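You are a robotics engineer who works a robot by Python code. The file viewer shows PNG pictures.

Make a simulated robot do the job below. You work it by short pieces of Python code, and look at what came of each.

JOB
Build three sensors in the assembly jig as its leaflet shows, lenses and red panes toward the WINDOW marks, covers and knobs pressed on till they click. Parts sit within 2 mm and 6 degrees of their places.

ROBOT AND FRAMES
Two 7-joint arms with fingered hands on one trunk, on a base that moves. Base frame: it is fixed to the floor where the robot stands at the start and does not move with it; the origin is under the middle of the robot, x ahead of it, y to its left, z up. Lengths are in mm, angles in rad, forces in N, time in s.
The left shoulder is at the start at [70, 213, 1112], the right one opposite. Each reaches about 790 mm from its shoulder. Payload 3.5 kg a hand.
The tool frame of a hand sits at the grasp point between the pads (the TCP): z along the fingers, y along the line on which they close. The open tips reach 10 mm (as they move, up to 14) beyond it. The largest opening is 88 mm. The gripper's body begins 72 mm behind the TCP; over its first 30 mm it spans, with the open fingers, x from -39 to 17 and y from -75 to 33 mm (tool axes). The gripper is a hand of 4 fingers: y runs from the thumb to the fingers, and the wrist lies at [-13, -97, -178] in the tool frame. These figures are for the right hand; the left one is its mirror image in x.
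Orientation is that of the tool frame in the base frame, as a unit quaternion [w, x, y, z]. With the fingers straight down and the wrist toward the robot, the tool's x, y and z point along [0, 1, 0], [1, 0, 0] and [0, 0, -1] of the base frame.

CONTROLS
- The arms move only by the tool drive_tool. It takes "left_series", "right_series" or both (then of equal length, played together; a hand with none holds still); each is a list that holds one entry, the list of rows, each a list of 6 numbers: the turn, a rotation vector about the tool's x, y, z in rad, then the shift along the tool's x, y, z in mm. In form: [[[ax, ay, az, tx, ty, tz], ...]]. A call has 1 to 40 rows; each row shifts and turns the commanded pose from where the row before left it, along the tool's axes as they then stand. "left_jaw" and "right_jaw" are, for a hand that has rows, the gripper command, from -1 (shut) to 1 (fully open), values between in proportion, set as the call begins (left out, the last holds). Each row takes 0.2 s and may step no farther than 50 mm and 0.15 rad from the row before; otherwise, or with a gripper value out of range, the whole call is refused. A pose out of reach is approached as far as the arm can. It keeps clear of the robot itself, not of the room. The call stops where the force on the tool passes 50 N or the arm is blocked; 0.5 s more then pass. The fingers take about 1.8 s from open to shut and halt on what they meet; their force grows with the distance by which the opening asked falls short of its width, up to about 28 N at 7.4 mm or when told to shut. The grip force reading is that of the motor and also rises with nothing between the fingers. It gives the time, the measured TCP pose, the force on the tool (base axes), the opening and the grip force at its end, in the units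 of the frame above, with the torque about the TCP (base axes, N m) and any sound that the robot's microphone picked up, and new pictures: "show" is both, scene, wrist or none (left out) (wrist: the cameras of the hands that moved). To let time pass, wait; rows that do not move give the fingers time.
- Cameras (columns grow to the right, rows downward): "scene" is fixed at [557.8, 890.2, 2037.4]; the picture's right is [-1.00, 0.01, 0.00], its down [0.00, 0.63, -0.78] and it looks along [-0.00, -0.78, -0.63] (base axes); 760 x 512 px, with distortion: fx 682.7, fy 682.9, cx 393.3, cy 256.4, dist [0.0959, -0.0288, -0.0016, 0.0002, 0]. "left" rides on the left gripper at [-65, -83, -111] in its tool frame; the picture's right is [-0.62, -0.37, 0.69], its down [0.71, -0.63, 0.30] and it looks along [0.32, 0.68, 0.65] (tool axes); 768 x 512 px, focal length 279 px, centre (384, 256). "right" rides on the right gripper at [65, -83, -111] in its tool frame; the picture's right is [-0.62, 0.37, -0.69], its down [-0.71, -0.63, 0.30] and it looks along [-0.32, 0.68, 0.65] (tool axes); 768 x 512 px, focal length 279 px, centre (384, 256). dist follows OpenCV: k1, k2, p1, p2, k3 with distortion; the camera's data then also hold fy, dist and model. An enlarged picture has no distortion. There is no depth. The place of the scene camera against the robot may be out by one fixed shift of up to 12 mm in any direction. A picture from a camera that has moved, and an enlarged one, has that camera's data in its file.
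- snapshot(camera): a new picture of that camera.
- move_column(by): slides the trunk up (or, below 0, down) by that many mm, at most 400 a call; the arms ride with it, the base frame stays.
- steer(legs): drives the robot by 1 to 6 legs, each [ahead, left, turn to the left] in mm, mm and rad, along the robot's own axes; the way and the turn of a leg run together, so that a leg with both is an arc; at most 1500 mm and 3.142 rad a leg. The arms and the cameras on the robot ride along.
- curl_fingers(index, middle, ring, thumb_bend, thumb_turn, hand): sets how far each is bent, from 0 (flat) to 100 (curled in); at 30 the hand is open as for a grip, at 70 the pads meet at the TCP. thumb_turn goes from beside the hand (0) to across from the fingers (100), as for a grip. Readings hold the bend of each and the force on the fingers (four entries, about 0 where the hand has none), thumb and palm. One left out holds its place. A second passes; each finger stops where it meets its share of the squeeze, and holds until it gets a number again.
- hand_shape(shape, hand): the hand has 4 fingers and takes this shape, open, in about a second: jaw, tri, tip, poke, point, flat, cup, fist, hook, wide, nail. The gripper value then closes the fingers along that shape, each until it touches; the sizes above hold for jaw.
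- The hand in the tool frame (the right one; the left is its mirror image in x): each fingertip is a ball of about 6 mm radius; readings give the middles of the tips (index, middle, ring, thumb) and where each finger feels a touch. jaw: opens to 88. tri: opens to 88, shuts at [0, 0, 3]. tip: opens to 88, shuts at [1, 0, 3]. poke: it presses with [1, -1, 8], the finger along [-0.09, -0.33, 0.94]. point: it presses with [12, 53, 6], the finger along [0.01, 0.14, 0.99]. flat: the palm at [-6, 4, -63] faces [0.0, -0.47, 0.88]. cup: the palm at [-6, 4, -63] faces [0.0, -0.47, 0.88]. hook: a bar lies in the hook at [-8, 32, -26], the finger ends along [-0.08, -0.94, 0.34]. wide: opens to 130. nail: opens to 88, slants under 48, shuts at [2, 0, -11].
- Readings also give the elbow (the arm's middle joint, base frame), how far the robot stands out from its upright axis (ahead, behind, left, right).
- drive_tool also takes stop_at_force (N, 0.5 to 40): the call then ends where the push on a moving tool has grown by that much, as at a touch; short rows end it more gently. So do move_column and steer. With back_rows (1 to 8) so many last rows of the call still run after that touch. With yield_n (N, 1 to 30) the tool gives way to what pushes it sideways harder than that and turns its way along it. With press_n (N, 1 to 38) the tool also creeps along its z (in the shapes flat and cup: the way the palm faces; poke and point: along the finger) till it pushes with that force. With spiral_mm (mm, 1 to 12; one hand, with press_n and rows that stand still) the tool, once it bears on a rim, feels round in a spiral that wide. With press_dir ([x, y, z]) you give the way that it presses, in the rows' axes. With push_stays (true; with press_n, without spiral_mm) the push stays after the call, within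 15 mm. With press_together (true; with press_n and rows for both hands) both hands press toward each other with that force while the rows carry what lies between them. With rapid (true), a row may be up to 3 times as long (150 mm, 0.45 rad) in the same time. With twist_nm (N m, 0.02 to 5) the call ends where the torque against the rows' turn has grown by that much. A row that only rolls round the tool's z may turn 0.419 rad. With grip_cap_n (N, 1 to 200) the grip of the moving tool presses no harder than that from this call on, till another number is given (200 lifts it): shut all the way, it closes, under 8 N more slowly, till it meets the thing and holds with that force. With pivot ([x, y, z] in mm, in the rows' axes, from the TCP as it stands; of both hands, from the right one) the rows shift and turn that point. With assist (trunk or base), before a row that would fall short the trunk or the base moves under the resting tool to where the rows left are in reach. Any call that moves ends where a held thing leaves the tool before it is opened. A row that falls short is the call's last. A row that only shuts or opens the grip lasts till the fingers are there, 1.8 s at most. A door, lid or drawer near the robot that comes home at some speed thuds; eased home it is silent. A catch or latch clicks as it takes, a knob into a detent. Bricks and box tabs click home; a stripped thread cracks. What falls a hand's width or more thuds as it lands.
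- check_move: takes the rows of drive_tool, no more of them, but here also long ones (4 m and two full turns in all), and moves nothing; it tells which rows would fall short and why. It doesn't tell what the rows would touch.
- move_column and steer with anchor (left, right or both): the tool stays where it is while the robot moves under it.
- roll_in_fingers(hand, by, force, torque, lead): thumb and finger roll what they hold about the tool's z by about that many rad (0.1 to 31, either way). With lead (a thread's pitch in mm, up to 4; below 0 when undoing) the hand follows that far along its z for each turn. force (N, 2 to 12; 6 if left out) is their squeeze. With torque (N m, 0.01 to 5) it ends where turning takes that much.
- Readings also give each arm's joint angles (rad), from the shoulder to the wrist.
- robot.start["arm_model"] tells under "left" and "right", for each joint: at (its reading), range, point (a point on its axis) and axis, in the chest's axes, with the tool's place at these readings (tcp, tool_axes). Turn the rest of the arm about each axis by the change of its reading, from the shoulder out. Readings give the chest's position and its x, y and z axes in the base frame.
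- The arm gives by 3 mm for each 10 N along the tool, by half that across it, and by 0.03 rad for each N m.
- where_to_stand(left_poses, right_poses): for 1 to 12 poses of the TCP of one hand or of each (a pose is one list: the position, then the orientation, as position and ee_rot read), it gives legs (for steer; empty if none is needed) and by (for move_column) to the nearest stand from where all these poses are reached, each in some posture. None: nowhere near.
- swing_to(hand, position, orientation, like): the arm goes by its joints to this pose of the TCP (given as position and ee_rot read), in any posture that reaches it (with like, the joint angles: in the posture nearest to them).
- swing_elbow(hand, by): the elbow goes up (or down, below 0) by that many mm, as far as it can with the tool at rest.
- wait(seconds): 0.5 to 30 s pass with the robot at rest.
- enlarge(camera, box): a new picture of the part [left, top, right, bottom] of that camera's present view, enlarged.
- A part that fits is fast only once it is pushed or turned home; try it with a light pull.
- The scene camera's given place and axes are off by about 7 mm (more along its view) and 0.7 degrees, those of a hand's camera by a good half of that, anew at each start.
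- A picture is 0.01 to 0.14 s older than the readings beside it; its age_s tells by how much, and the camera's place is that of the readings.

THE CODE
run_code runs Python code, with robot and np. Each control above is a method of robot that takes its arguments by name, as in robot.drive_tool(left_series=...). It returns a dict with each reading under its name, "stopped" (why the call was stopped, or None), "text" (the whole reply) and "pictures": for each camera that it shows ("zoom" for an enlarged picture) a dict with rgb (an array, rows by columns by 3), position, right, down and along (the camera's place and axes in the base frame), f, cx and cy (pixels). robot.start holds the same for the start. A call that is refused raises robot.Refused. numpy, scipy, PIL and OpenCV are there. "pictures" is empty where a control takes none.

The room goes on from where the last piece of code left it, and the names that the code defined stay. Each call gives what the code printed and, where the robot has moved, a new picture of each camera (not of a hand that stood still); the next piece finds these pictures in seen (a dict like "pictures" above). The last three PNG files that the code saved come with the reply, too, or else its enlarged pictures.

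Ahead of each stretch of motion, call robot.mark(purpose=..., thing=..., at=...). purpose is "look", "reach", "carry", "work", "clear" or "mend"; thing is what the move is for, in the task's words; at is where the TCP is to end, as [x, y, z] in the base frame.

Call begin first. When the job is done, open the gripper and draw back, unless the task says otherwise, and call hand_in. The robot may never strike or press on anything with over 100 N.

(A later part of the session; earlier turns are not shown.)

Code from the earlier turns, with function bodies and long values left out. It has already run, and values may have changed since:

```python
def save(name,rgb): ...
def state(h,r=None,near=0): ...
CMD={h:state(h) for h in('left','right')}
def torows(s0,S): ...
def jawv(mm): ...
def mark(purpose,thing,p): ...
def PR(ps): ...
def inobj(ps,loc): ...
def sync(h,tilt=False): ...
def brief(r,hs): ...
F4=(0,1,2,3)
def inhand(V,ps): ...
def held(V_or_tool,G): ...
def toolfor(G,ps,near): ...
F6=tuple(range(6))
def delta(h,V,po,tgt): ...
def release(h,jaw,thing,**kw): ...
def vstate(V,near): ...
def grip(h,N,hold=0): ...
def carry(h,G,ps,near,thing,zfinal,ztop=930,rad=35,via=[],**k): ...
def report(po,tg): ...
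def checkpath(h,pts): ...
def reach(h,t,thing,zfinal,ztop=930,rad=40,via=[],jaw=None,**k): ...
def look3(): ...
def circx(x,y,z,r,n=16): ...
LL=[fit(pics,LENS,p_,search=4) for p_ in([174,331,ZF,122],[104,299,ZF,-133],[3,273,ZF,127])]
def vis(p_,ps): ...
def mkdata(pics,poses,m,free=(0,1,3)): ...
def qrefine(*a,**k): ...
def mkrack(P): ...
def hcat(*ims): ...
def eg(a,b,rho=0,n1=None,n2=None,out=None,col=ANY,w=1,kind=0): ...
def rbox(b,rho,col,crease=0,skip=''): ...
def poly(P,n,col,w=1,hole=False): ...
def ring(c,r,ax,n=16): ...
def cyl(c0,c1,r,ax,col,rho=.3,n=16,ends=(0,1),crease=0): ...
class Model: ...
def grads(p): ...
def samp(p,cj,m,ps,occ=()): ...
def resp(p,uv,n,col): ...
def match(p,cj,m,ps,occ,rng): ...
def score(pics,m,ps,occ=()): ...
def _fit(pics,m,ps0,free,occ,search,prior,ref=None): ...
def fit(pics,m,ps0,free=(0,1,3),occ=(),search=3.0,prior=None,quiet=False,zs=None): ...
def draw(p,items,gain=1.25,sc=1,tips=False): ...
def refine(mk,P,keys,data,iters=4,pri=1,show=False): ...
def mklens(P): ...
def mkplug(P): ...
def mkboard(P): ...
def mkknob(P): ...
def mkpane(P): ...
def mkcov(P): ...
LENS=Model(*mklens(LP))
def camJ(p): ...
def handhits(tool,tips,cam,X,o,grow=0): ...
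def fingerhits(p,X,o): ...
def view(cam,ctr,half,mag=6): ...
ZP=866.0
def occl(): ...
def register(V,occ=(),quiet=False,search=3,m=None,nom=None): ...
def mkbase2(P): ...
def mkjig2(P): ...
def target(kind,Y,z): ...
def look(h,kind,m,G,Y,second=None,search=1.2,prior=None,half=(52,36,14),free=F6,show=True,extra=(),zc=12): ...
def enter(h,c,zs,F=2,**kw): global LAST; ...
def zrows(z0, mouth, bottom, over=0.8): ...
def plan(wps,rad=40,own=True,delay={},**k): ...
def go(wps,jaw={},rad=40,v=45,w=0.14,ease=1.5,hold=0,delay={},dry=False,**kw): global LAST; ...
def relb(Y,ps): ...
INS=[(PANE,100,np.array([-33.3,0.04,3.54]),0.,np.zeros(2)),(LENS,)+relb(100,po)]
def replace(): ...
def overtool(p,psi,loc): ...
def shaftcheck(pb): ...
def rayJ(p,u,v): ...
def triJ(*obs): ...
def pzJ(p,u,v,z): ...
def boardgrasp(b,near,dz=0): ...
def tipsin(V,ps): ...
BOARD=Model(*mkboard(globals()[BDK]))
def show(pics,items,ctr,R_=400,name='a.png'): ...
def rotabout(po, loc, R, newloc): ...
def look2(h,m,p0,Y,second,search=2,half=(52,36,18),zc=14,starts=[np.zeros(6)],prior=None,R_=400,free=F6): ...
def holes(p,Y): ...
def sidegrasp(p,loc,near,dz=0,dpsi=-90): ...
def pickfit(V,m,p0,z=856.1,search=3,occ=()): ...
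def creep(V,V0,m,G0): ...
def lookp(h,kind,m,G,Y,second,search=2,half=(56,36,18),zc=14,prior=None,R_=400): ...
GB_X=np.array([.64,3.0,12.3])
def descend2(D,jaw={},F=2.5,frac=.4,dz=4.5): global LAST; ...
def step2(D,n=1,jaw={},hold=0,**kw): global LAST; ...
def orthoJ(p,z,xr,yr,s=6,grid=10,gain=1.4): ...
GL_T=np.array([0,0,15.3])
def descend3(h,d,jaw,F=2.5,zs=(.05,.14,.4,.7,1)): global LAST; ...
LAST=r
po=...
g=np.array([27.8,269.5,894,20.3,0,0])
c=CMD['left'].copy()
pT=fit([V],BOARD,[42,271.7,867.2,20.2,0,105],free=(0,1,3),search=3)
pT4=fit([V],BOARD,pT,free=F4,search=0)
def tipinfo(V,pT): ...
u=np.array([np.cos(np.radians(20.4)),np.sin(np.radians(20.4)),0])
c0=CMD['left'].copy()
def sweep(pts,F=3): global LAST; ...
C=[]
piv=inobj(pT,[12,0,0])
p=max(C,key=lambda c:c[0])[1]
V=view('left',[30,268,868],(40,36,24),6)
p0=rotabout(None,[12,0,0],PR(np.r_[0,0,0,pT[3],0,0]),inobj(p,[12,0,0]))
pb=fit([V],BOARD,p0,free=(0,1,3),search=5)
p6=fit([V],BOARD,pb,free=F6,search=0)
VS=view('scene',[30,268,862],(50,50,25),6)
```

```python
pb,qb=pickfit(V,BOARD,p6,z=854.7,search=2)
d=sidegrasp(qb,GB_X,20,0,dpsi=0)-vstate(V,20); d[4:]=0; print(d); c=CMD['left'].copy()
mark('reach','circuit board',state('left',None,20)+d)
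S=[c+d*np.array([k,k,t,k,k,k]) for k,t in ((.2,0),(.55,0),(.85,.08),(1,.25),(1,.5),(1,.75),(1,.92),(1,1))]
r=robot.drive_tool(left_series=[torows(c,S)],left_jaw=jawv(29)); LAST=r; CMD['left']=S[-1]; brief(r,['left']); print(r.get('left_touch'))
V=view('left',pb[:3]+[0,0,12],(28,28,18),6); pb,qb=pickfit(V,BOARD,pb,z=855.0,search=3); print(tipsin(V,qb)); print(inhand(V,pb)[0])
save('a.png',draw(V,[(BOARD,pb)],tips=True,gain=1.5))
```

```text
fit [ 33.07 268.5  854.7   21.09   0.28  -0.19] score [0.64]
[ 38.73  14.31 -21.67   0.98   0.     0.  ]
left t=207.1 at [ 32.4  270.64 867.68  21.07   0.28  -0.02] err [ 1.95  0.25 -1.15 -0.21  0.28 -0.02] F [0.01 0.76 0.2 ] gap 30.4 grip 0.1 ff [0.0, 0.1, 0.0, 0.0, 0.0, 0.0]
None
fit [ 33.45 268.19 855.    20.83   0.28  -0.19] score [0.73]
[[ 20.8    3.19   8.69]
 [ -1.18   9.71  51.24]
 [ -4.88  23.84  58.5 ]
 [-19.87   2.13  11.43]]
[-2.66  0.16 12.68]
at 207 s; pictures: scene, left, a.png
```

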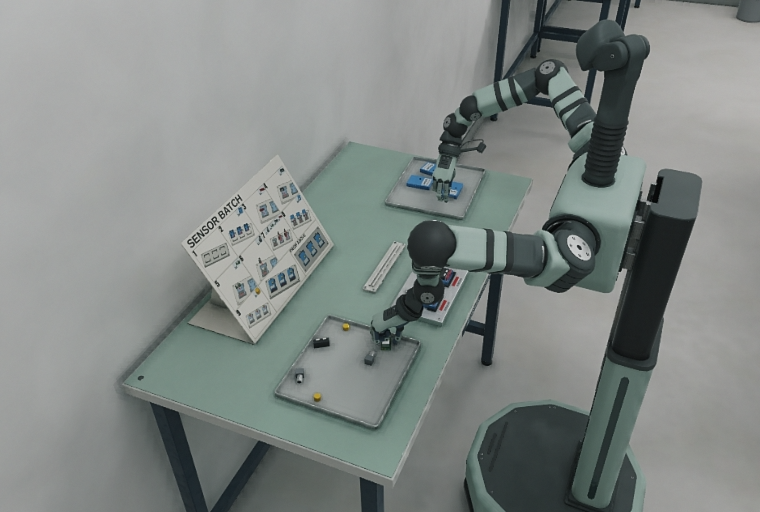

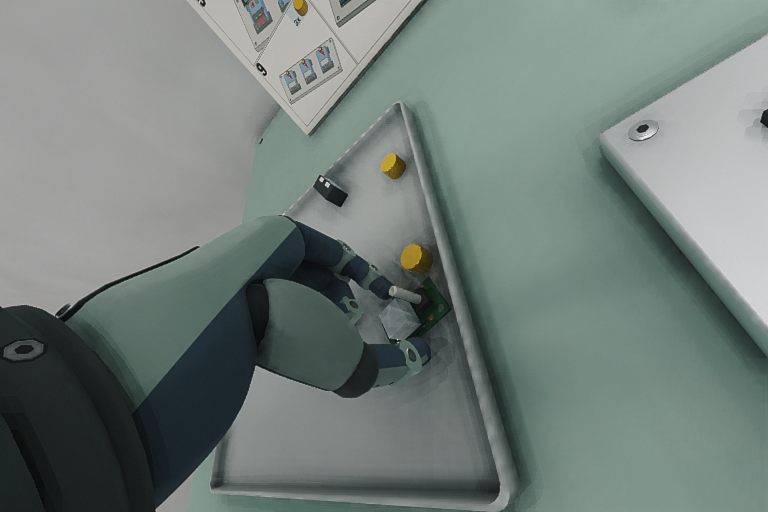

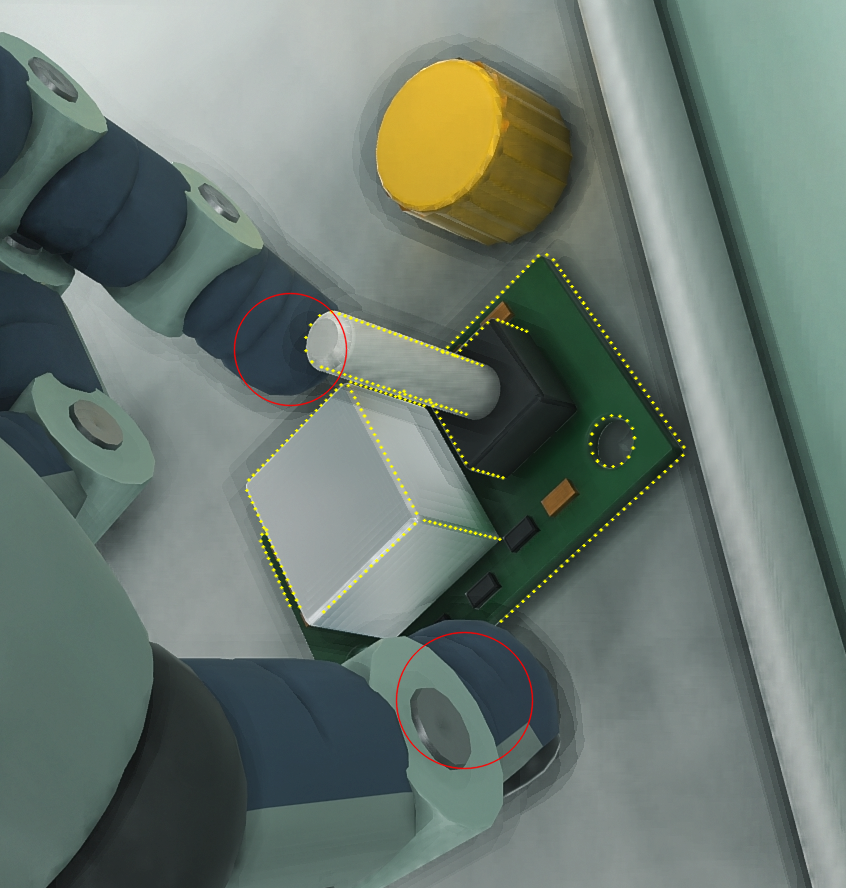

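```python
e=PR(pb)@np.array([0,.8,0])
step2({'left':[e[0],e[1],-.3]},jaw={'left':0},hold=3,grip_cap_n=6.5)
assert LAST['left_touch'][0] and LAST['left_touch'][3]
mark('carry','circuit board',sidegrasp(target('board',-100,8),GB_X,0,dpsi=0))
S=[CMD['left']+[0,0,z,0,0,0] for z in (2,8,18,30)]; r=robot.drive_tool(left_series=[torows(CMD['left'],S)]); CMD['left']=S[-1]; LAST=r; brief(r,['left']); print(r['left_touch'])
V=view('left',pb[:3]+[0,0,42],(28,28,18),6); G0=(np.array([-3.6,.3,12.4]),inhand(V,np.r_[0,0,0,21,0,0])[1]); p=fit([V],BOARD,held(V,G0),free=(0,1,3,4,5),search=2.5,prior={4:2,5:2}); GBd=inhand(V,p); print(GBd[0])
save('a.png',draw(V,[(BOARD,p)],tips=True,gain=1.5))
tl=toolfor(GBd,target('board',-100,22),0); print(tl)
checkpath('left',[np.r_[CMD['left'][:2],922,CMD['left'][3:]],np.r_[tl[:2],922,tl[3:]],tl,tl+[0,0,-15,0,0,0]])
```

```text
left t=209.1 at [ 32.38 270.81 867.59  21.07   0.25  -0.04] err [ 2.22 -0.33 -0.93 -0.2   0.25 -0.04] F [ 0.59  0.14 -0.3 ] gap 12.0 grip 6.7 ff [6.2, 0.1, 0.0, 0.0, 6.1, 0.0]
   [[0.2, 11.0, 2.9], [6.5, -2.5, -46.4], [21.6, -6.6, -51.0], [1.0, -13.0, 1.4]] [[0.5, 6.9, 2.7], None, None, [0.2, -10.0, 1.9]]
left t=211.0 at [ 30.92 270.41 896.1   21.15   0.16  -0.15] err [ 0.76 -0.73 -2.42 -0.13  0.16 -0.15] F [-0.04  0.09 -1.1 ] gap 12.0 grip 6.8 ff [6.0, 0.1, 0.0, 0.0, 6.0, 0.1]
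[[-0.3, 6.0, 3.3], None, None, [0.1, -9.0, 2.6]]
fit [ 30.16 267.69 883.71  20.31   0.62   2.28] score [0.8]
[-2.22 -1.65 12.4 ]
[  3.23 -97.83 900.42   1.12  -2.12  -0.8 ]
6 ['every row is in reach']
at 211 s; pictures: scene, left, a.png
```

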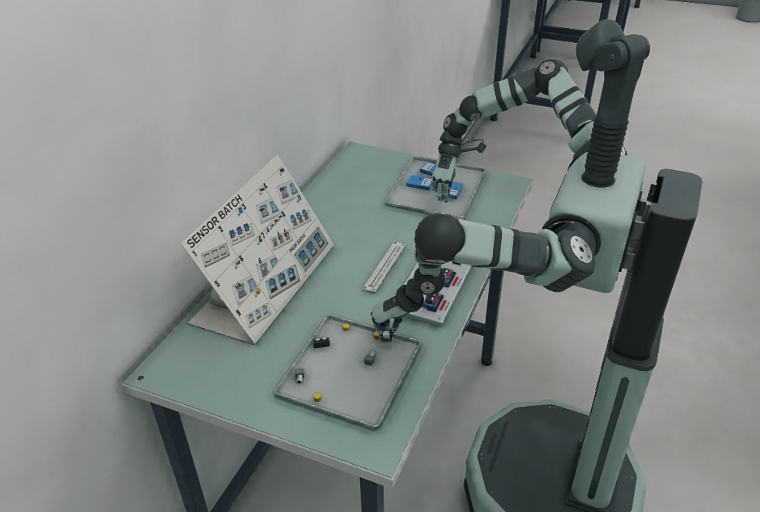

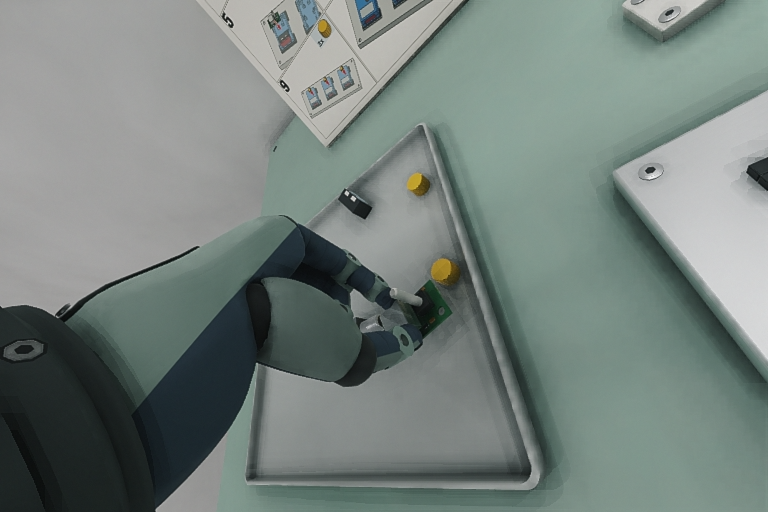

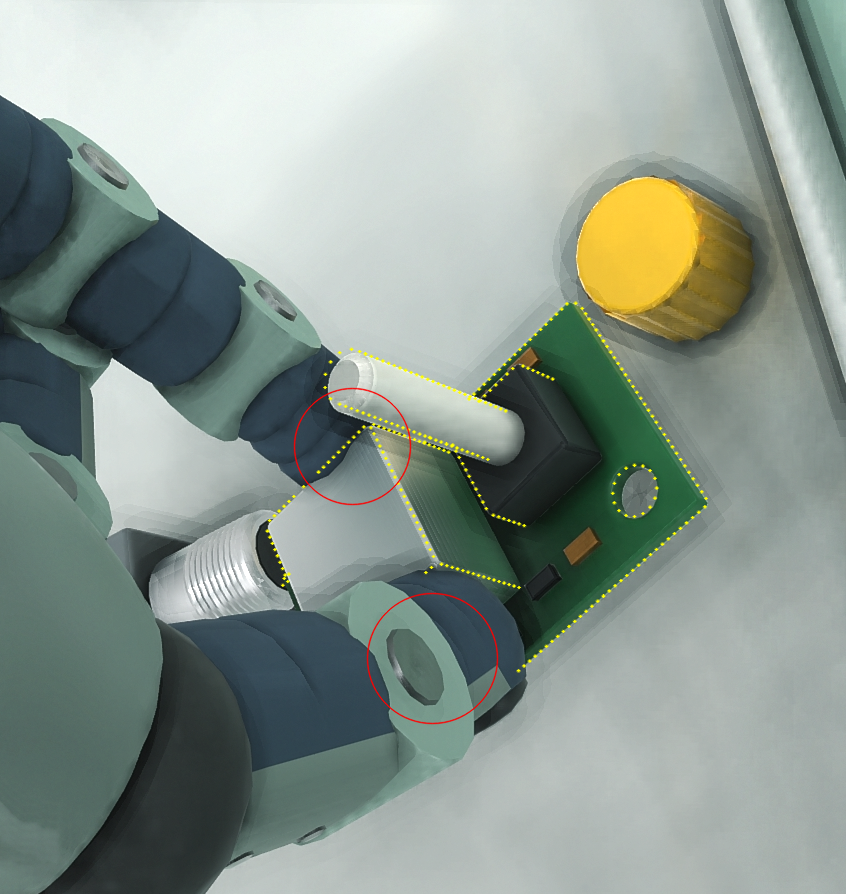

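```python
GBd=inhand(V,np.r_[p[:4],p[4]*.6,p[5]*.6])
carry('left',GBd,target('board',-100,22.5),0,'circuit board',ZP+8,ztop=924,rad=18,hold=2); print(LAST.get('left_touch'))
V,po,off,pics=lookp('left','board',BOARD,GBd,-100,'right',search=2,half=(52,36,22),zc=20); holes(po,-100)
```

```text
left t=214.9 at [  3.37 -98.27 902.38   1.13  -1.18  -0.85] err [-0.06 -0.39  1.47  0.02  0.03 -0.31] F [ 0.62 -0.72 -0.6 ] gap 10.5 grip 6.9 ff [6.2, 0.0, 0.1, 0.0, 6.3, 0.1]
[[-0.7, 7.7, 3.9], None, None, [-1.0, -7.9, 2.7]]
  reg left [-0.27 -0.27  0.04 -0.07] [ 0.01 -0.02 -0.02 -0.01 -0.03 -0.02] score 0.98
  reg right [-0.55  1.29 -0.18 -0.12] [-0.   -0.03  0.02  0.   -0.01 -0.04] score 1.38
  base [  -0.25 -100.04  866.      0.41]
fit [   3.69 -100.7   888.84    0.44   -1.02   -0.83] [0.86]
   OFF [ 1.63 -0.68 22.84] yaw 0.02 tilt [-1.02 -0.83]
   inhand [-2.52 -0.41 13.49] [-0.75 -0.87  0.05]
[-7.32, -16.53, 0] [ -3.39 -17.22  23.03]
[-7.32, 16.53, 0] [-3.39 15.83 22.44]
[12, -21, 0] [ 15.93 -21.68  23.39]
[12, 21, 0] [15.93 20.31 22.64]
[-12, 21, 0] [-8.07 20.3  22.3 ]
at 215 s; pictures: scene, left, a.png
```

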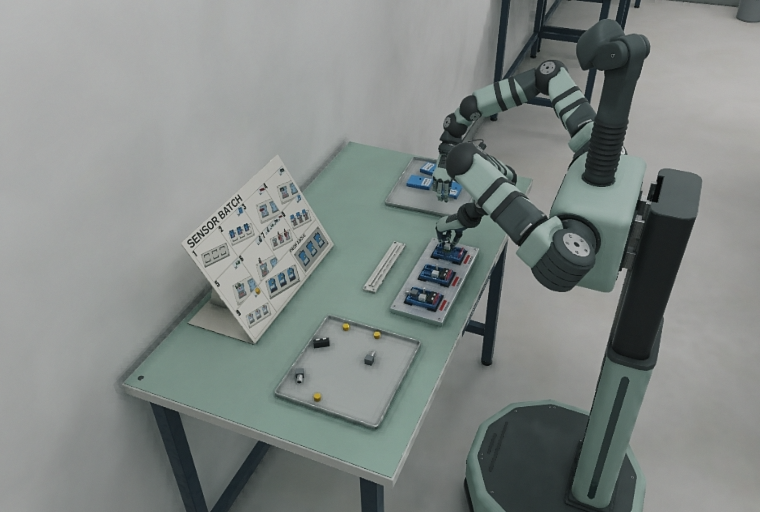

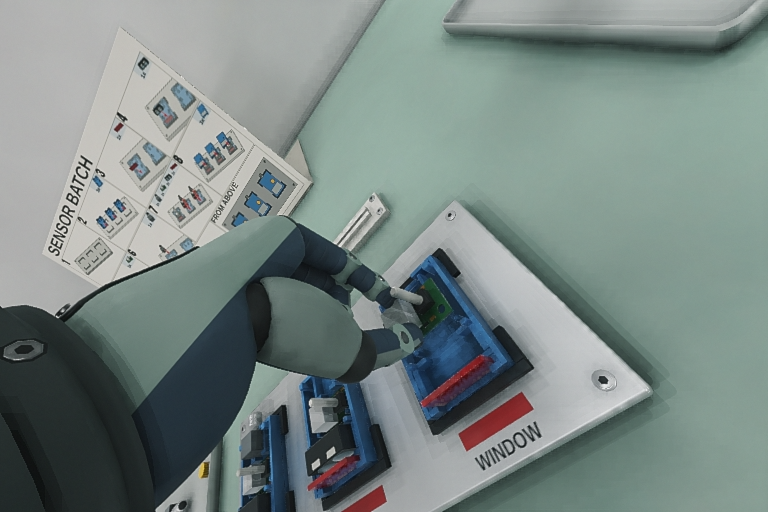

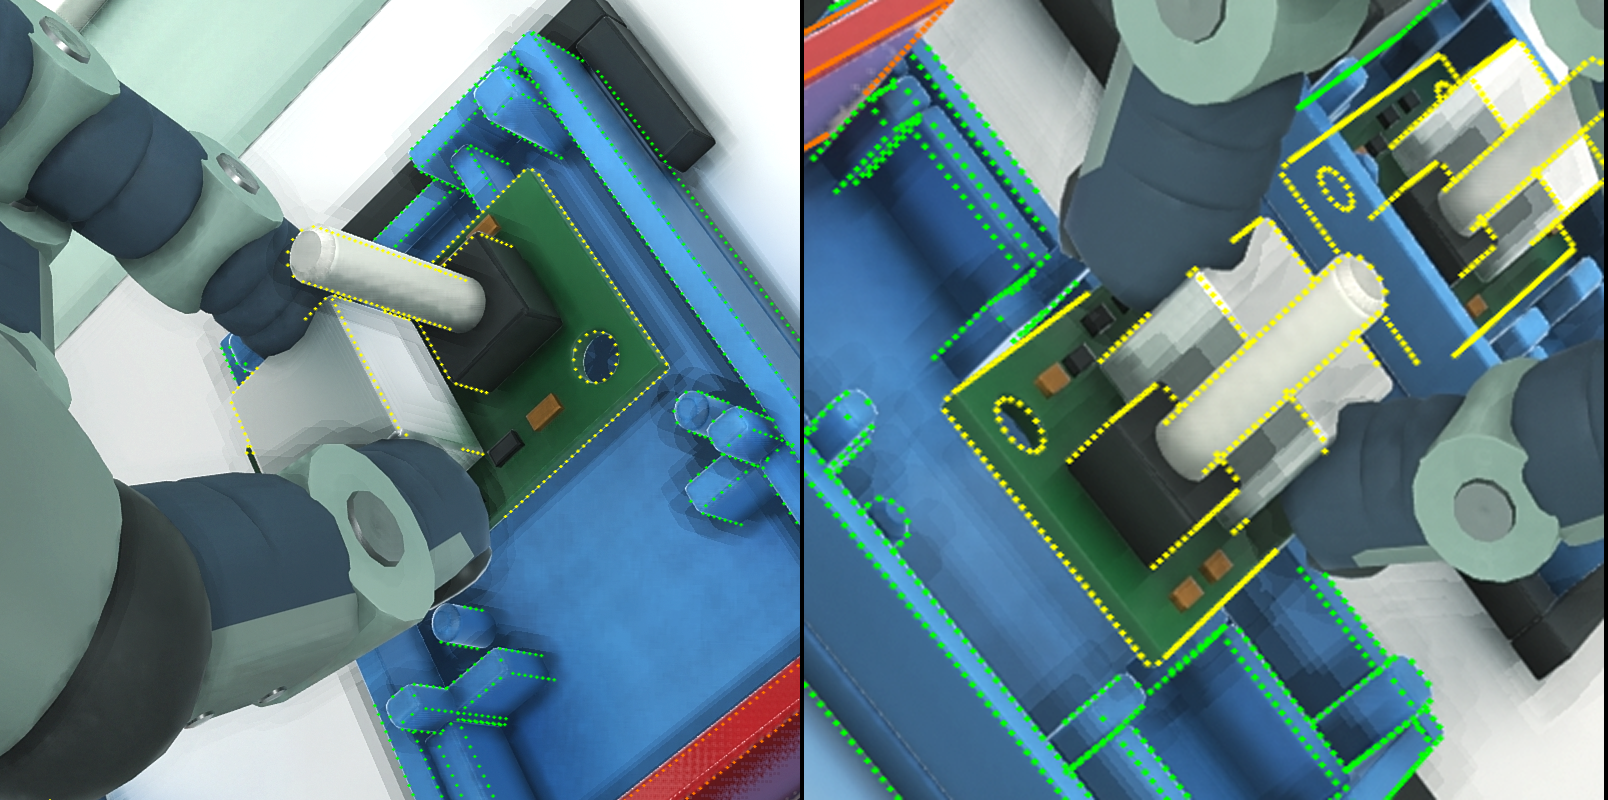

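```python
GBd=inhand(V,po)
tg=target('board',-100,po[2]-ZP); tg[0]+=.6; d=delta('left',V,po,tg); print(d)
enter('left',d,[1.5,3.5,5.3,7,8.6,10],F=2); print(LAST.get('left_touch'))
V,po,off,pics=lookp('left','board',BOARD,GBd,-100,'right',search=1,half=(52,36,22),zc=16,prior={3:.5,4:.5,5:.5}); ph=held(V,GBd); holes(ph,-100); off=report(ph,target('board',-100,0))
```

```text
[-0.83  0.44  0.04 -0.02  0.81  1.03]
left t=216.5 at [  3.32 -96.54 893.92   1.23  -0.79   0.41] err [ 0.72  0.9   3.01  0.13 -0.39 -0.08] F [ 0.63  0.04 -0.2 ] gap 10.7 grip 6.3 ff [6.2, 0.0, 0.0, 0.1, 6.1, 0.1]
[[-1.9, 6.9, 4.0], None, None, [-0.7, -8.2, 1.3]]
  reg left [-0.46 -0.47  0.5   0.01] [ 0.05 -0.05  0.03 -0.03 -0.09 -0.19] score 0.99
  reg right [-0.61  1.3  -0.1  -0.11] [-0.   -0.03  0.02  0.   -0.01 -0.04] score 1.36
  base [  -0.25 -100.06  866.      0.39]
fit [  3.47 -98.49 879.89  -0.82   0.72   0.67] [0.85]
   OFF [ 1.41  1.56 13.89] yaw -1.21 tilt [0.72 0.67]
   inhand [-2.53 -0.58 13.32] [ 0.44  0.91 -1.3 ]
[-7.32, -16.53, 0] [ -3.4  -14.98  13.6 ]
[-7.32, 16.53, 0] [-3.44 18.08 13.76]
[12, -21, 0] [ 15.93 -19.42  13.66]
[12, 21, 0] [15.87 22.58 13.87]
[-12, 21, 0] [-8.13 22.54 13.77]
   OFF [ 1.58  1.57 13.71] yaw 0.08 tilt [ 0.28 -0.25]
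at 216 s; pictures: scene, left, a.png
```

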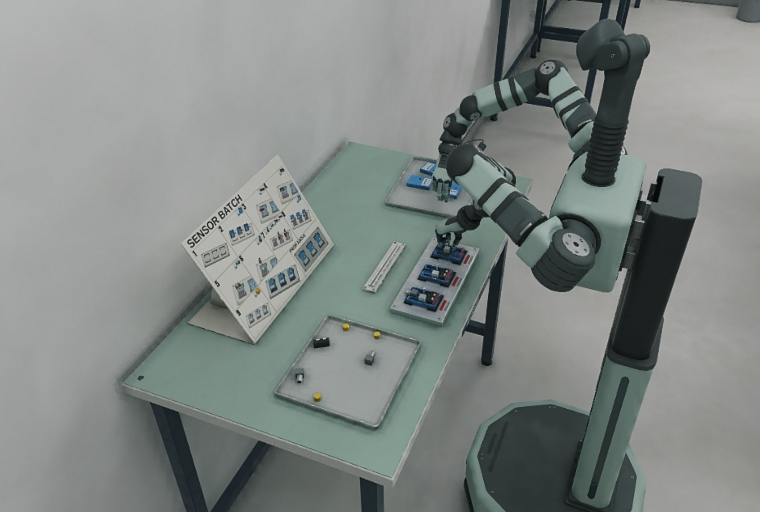

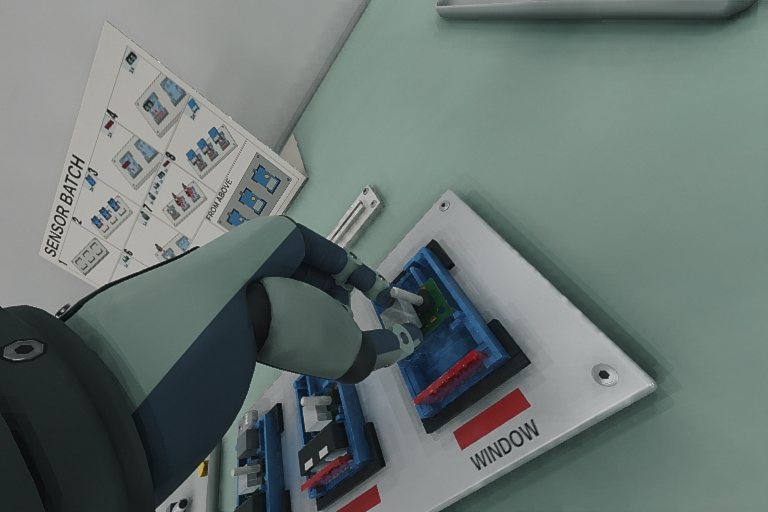

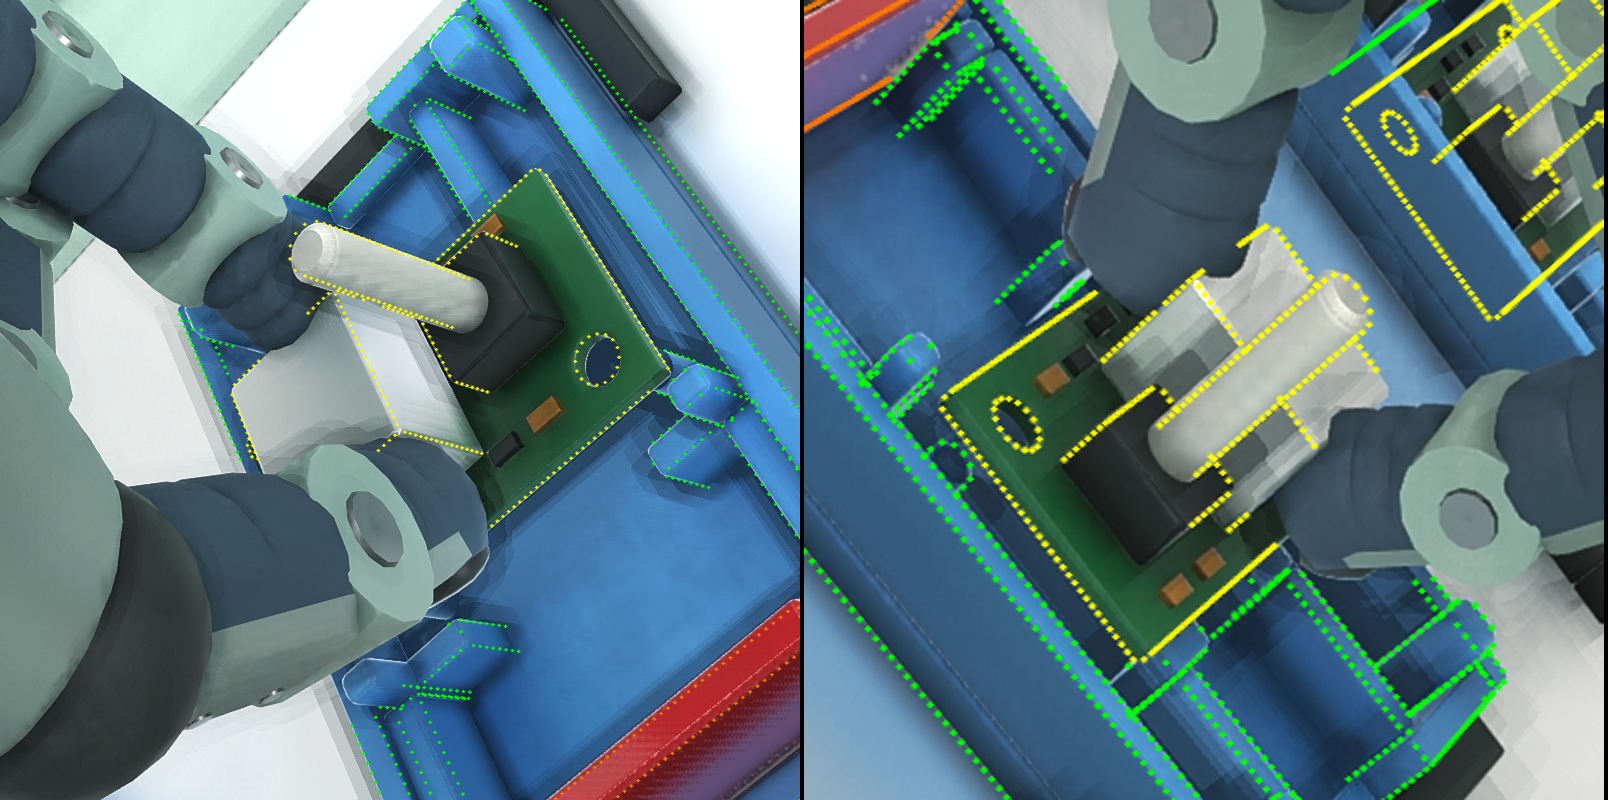

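```python
enter('left',[-1.35,-1.45,0,.4],[.8,2.1],F=2)
V,po,off,pics=lookp('left','board',BOARD,GBd,-100,'right',search=1,half=(52,36,22),zc=16,prior={3:1,4:.5,5:.5}); ph=held(V,GBd); holes(po,-100); offh=report(ph,target('board',-100,0))
```

```text
left t=217.4 at [  2.35 -99.77 891.7    1.78  -0.68   0.53] err [ 1.1  -0.88  2.89  0.28 -0.28  0.04] F [-0.47  0.35 -0.6 ] gap 12.0 grip 6.7 ff [6.2, 0.0, 0.1, 0.0, 6.2, 0.1]
  reg left [-0.51 -1.21  0.97  0.05] [ 0.03 -0.01  0.03 -0.01 -0.01 -0.13] score 0.96
  reg right [-0.63  1.27 -0.1  -0.11] [-0.01 -0.02 -0.01  0.   -0.02 -0.04] score 1.40
  base [  -0.33 -100.09  866.      0.32]
fit [   2.46 -101.51  877.5     1.38   -0.04   -0.13] [0.85]
   OFF [ 0.47 -1.43 11.5 ] yaw 1.06 tilt [-0.04 -0.13]
   inhand [-3.07 -0.58 13.13] [-0.37  0.07  0.42]
[-7.32, -16.53, 0] [ -4.24 -18.09  11.5 ]
[-7.32, 16.53, 0] [-4.85 14.96 11.47]
[12, -21, 0] [ 15.16 -22.2   11.54]
[12, 21, 0] [14.38 19.79 11.52]
[-12, 21, 0] [-9.61 19.34 11.46]
   OFF [ 0.63 -0.87 11.14] yaw 0.65 tilt [ 0.33 -0.2 ]
at 217 s; pictures: scene, a.png
```

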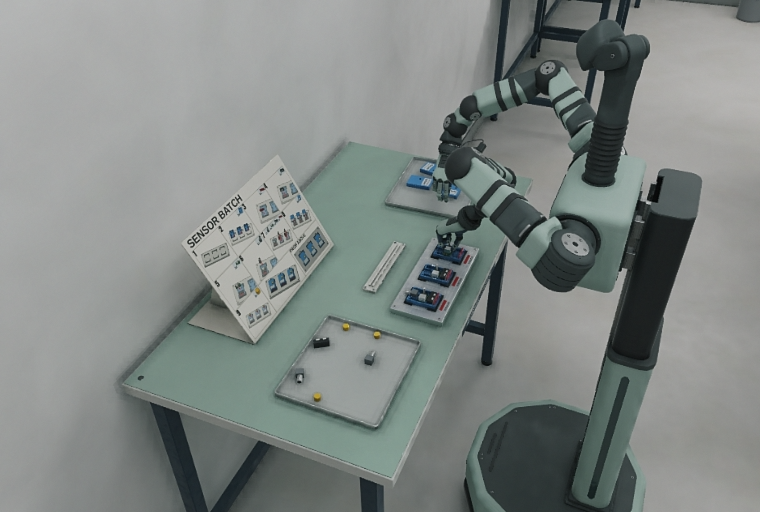

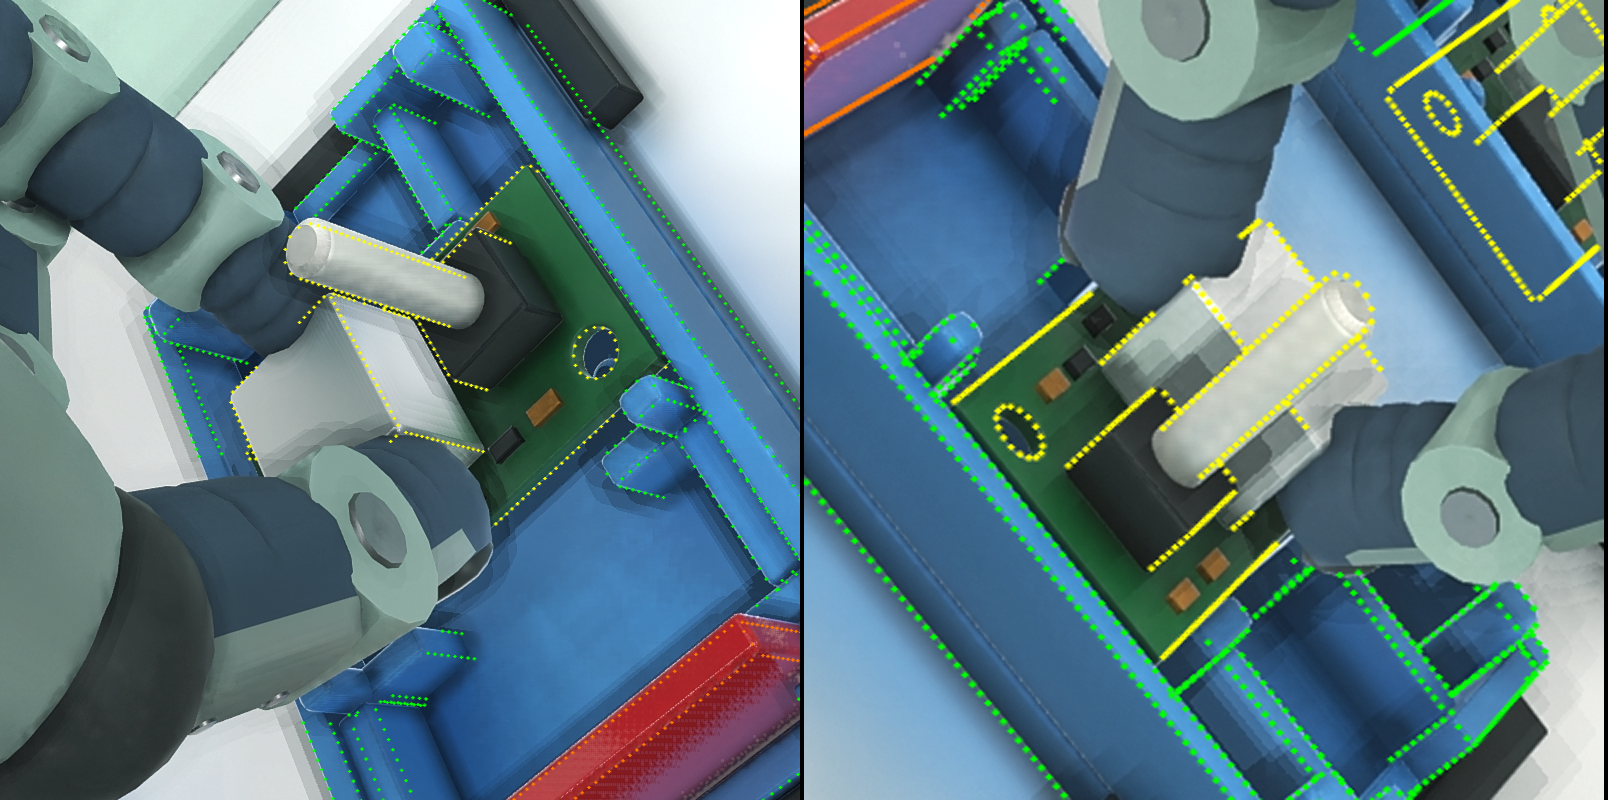

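```python
enter('left',[-.35,.6,0,-.5],[0,.6,1.2,1.8,2.5,3.2,3.9,4.4],F=2); print(LAST.get('left_touch'))
V,po,off,pics=lookp('left','board',BOARD,GBd,-100,'right',search=1,half=(52,36,22),zc=14,prior={3:1,4:.5,5:.5}); holes(po,-100)
```

```text
left t=219.3 at [  2.47 -98.62 886.14   1.17  -0.61   0.56] err [ 1.57 -0.33  1.73  0.17 -0.22  0.07] F [ 0.42  0.28 -1.3 ] gap 12.0 grip 6.5 ff [6.2, 0.0, 0.0, 0.0, 6.2, 0.0]
[[-0.8, 8.0, 3.1], None, None, [-1.1, -7.7, 1.8]]
  reg left [ 0.5  -0.82 -0.16 -0.02] [ 0.02 -0.02 -0.01 -0.01 -0.05 -0.08] score 1.00
  reg right [-0.56  1.28 -0.06 -0.11] [-0.02 -0.01 -0.03  0.01 -0.03 -0.03] score 1.33
  base [  -0.51 -100.36  866.      0.13]
fit [   1.73 -100.56  872.98    0.41    0.68   -0.07] [0.82]
   OFF [-0.07 -0.2   6.98] yaw 0.28 tilt [ 0.68 -0.07]
   inhand [-2.9  -0.49 13.23] [ 0.29  0.12 -0.02]
[-7.32, -16.53, 0] [ -5.   -16.77   6.77]
[-7.32, 16.53, 0] [-5.17 16.29  7.17]
[12, -21, 0] [ 14.34 -21.14   6.74]
[12, 21, 0] [14.13 20.86  7.24]
[-12, 21, 0] [-9.87 20.74  7.21]
at 219 s; pictures: scene, left, a.png
```

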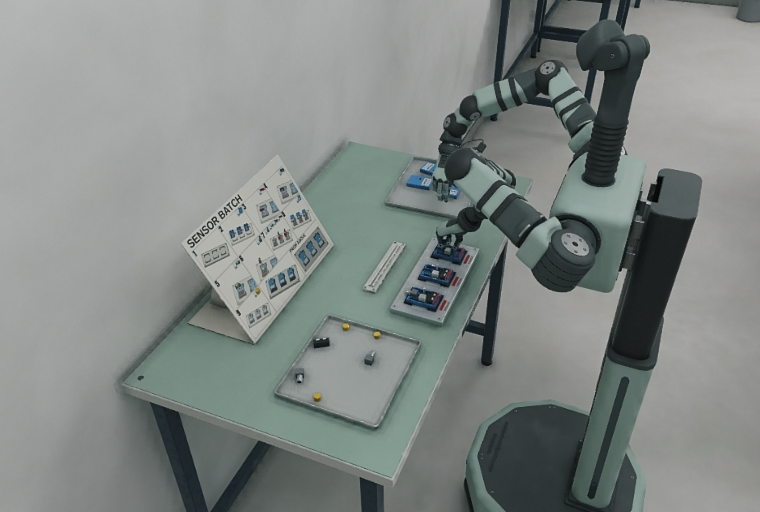

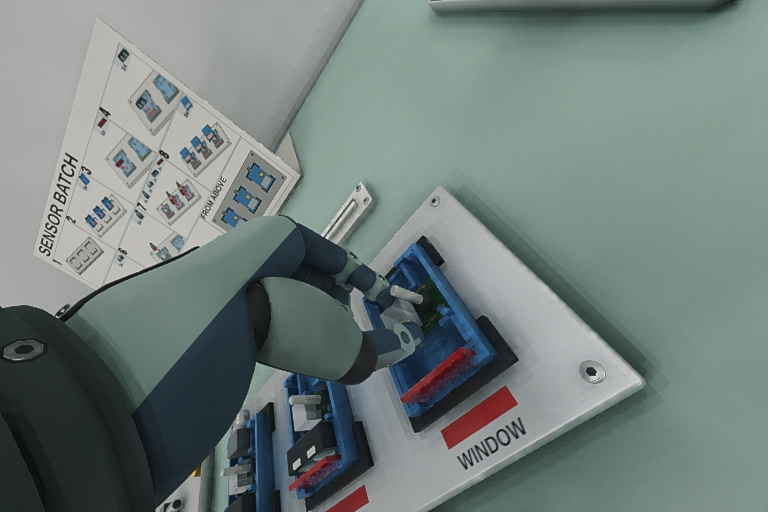

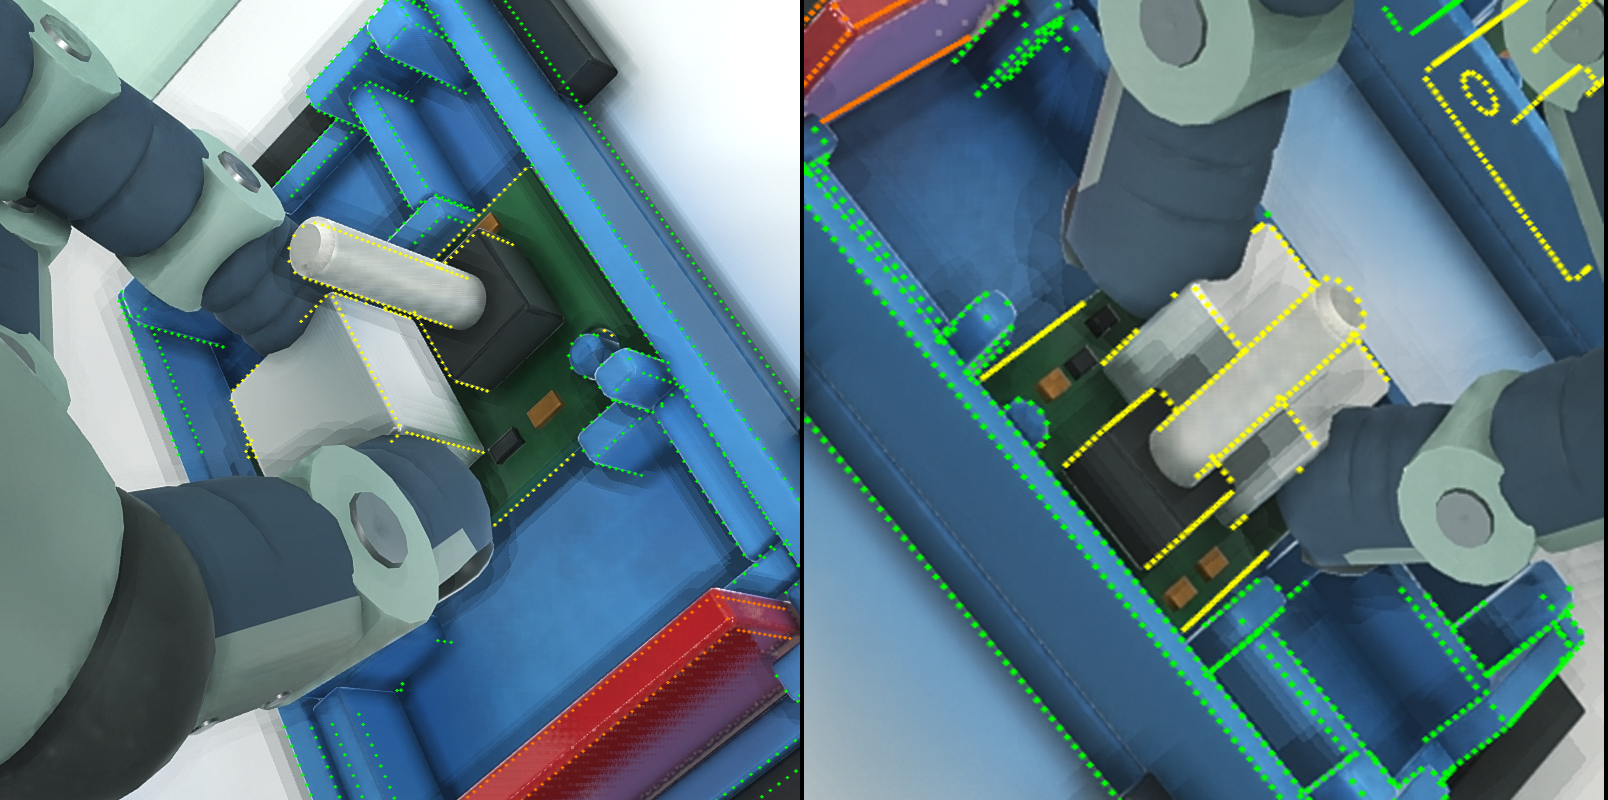

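```python
release('left',21,'circuit board',hold=1); print(LAST.get('left_touch'))
V,po,pics=look2('left',BOARD,target('board',-100,4.2),-100,'right',search=1.0,half=(52,36,20),starts=[np.zeros(6),[0,0,2.5,0,0,0]]); off=report(po,target('board',-100,0)); holes(po,-100)
assert off[2]<4.7 and abs(po[4:]).max()<2
INS.append((BOARD,)+relb(-100,po)); replace()
VS=view('scene',[80,370,862],(140,150,15),6); LL[0]=fit([VS],LENS,LL[0],free=(0,1,3),search=3)
g=sidegrasp(LL[0],GL_T,30,17); print(g)
sync('left',tilt=True); reach('left',g,'lens block',g[2]-17,ztop=922,rad=25,hold=2)
V=view('left',LL[0][:3]+[0,0,12],(36,36,20),6); pl,ql=pickfit(V,LENS,LL[0],z=855.3,search=4); p4=fit([V],LENS,pl,free=F4,search=0); print(tipsin(V,ql))
save('b.png',draw(V,[(LENS,p4)],tips=True,gain=1.5))
```

```text
left t=220.7 at [  2.48 -98.73 886.21   1.17  -0.6    0.55] err [ 1.58 -0.44  1.8   0.18 -0.2   0.06] F [ 0.13 -0.05 -1.  ] gap 21.2 grip 0.1 ff [0.0, 0.1, 0.0, 0.1, 0.1, 0.0]
None
  reg left [ 0.54 -0.85 -0.05 -0.02] [ 0.02 -0.02 -0.01 -0.01 -0.04 -0.08] score 1.02
  reg right [-0.58  1.28 -0.07 -0.1 ] [-0.01 -0.03 -0.05  0.01 -0.04 -0.02] score 1.28
  base [  -0.48 -100.41  866.      0.05]
fit [  1.69 -99.96 870.1    0.31   0.06  -0.14] [0.92 0.92]
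   OFF [-0.14  0.44  4.1 ] yaw 0.26 tilt [ 0.06 -0.14]
[-7.32, -16.53, 0] [ -5.07 -16.12   4.07]
[-7.32, 16.53, 0] [-5.22 16.94  4.1 ]
[12, -21, 0] [ 14.27 -20.5    4.11]
[12, 21, 0] [14.08 21.5   4.15]
[-12, 21, 0] [-9.92 21.39  4.1 ]
fit [174.9  331.04 855.3  122.17   0.     0.  ] score [1.3]
[174.9  331.04 887.6   32.17   0.     0.  ]
left t=224.4 at [175.63 328.45 886.42  31.73   0.08   0.12] err [ 0.73 -2.6  -1.18 -0.44  0.08  0.12] F [-1.11 -0.46 -0.2 ] gap 21.2 grip 0.1 ff [0.1, 0.1, 0.0, 0.0, 0.0, 0.0]
fit [174.76 330.25 855.3  122.66   0.     0.  ] score [1.09]
fit [174.85 330.58 854.85 122.64   0.     0.  ] score [1.09]
[[ -2.26 -17.25  26.4 ]
 [  4.47   3.08  71.44]
 [ 18.38   4.35  78.47]
 [ -2.92  16.66  29.14]]
at 224 s; pictures: scene, left, a.png, b.png
```

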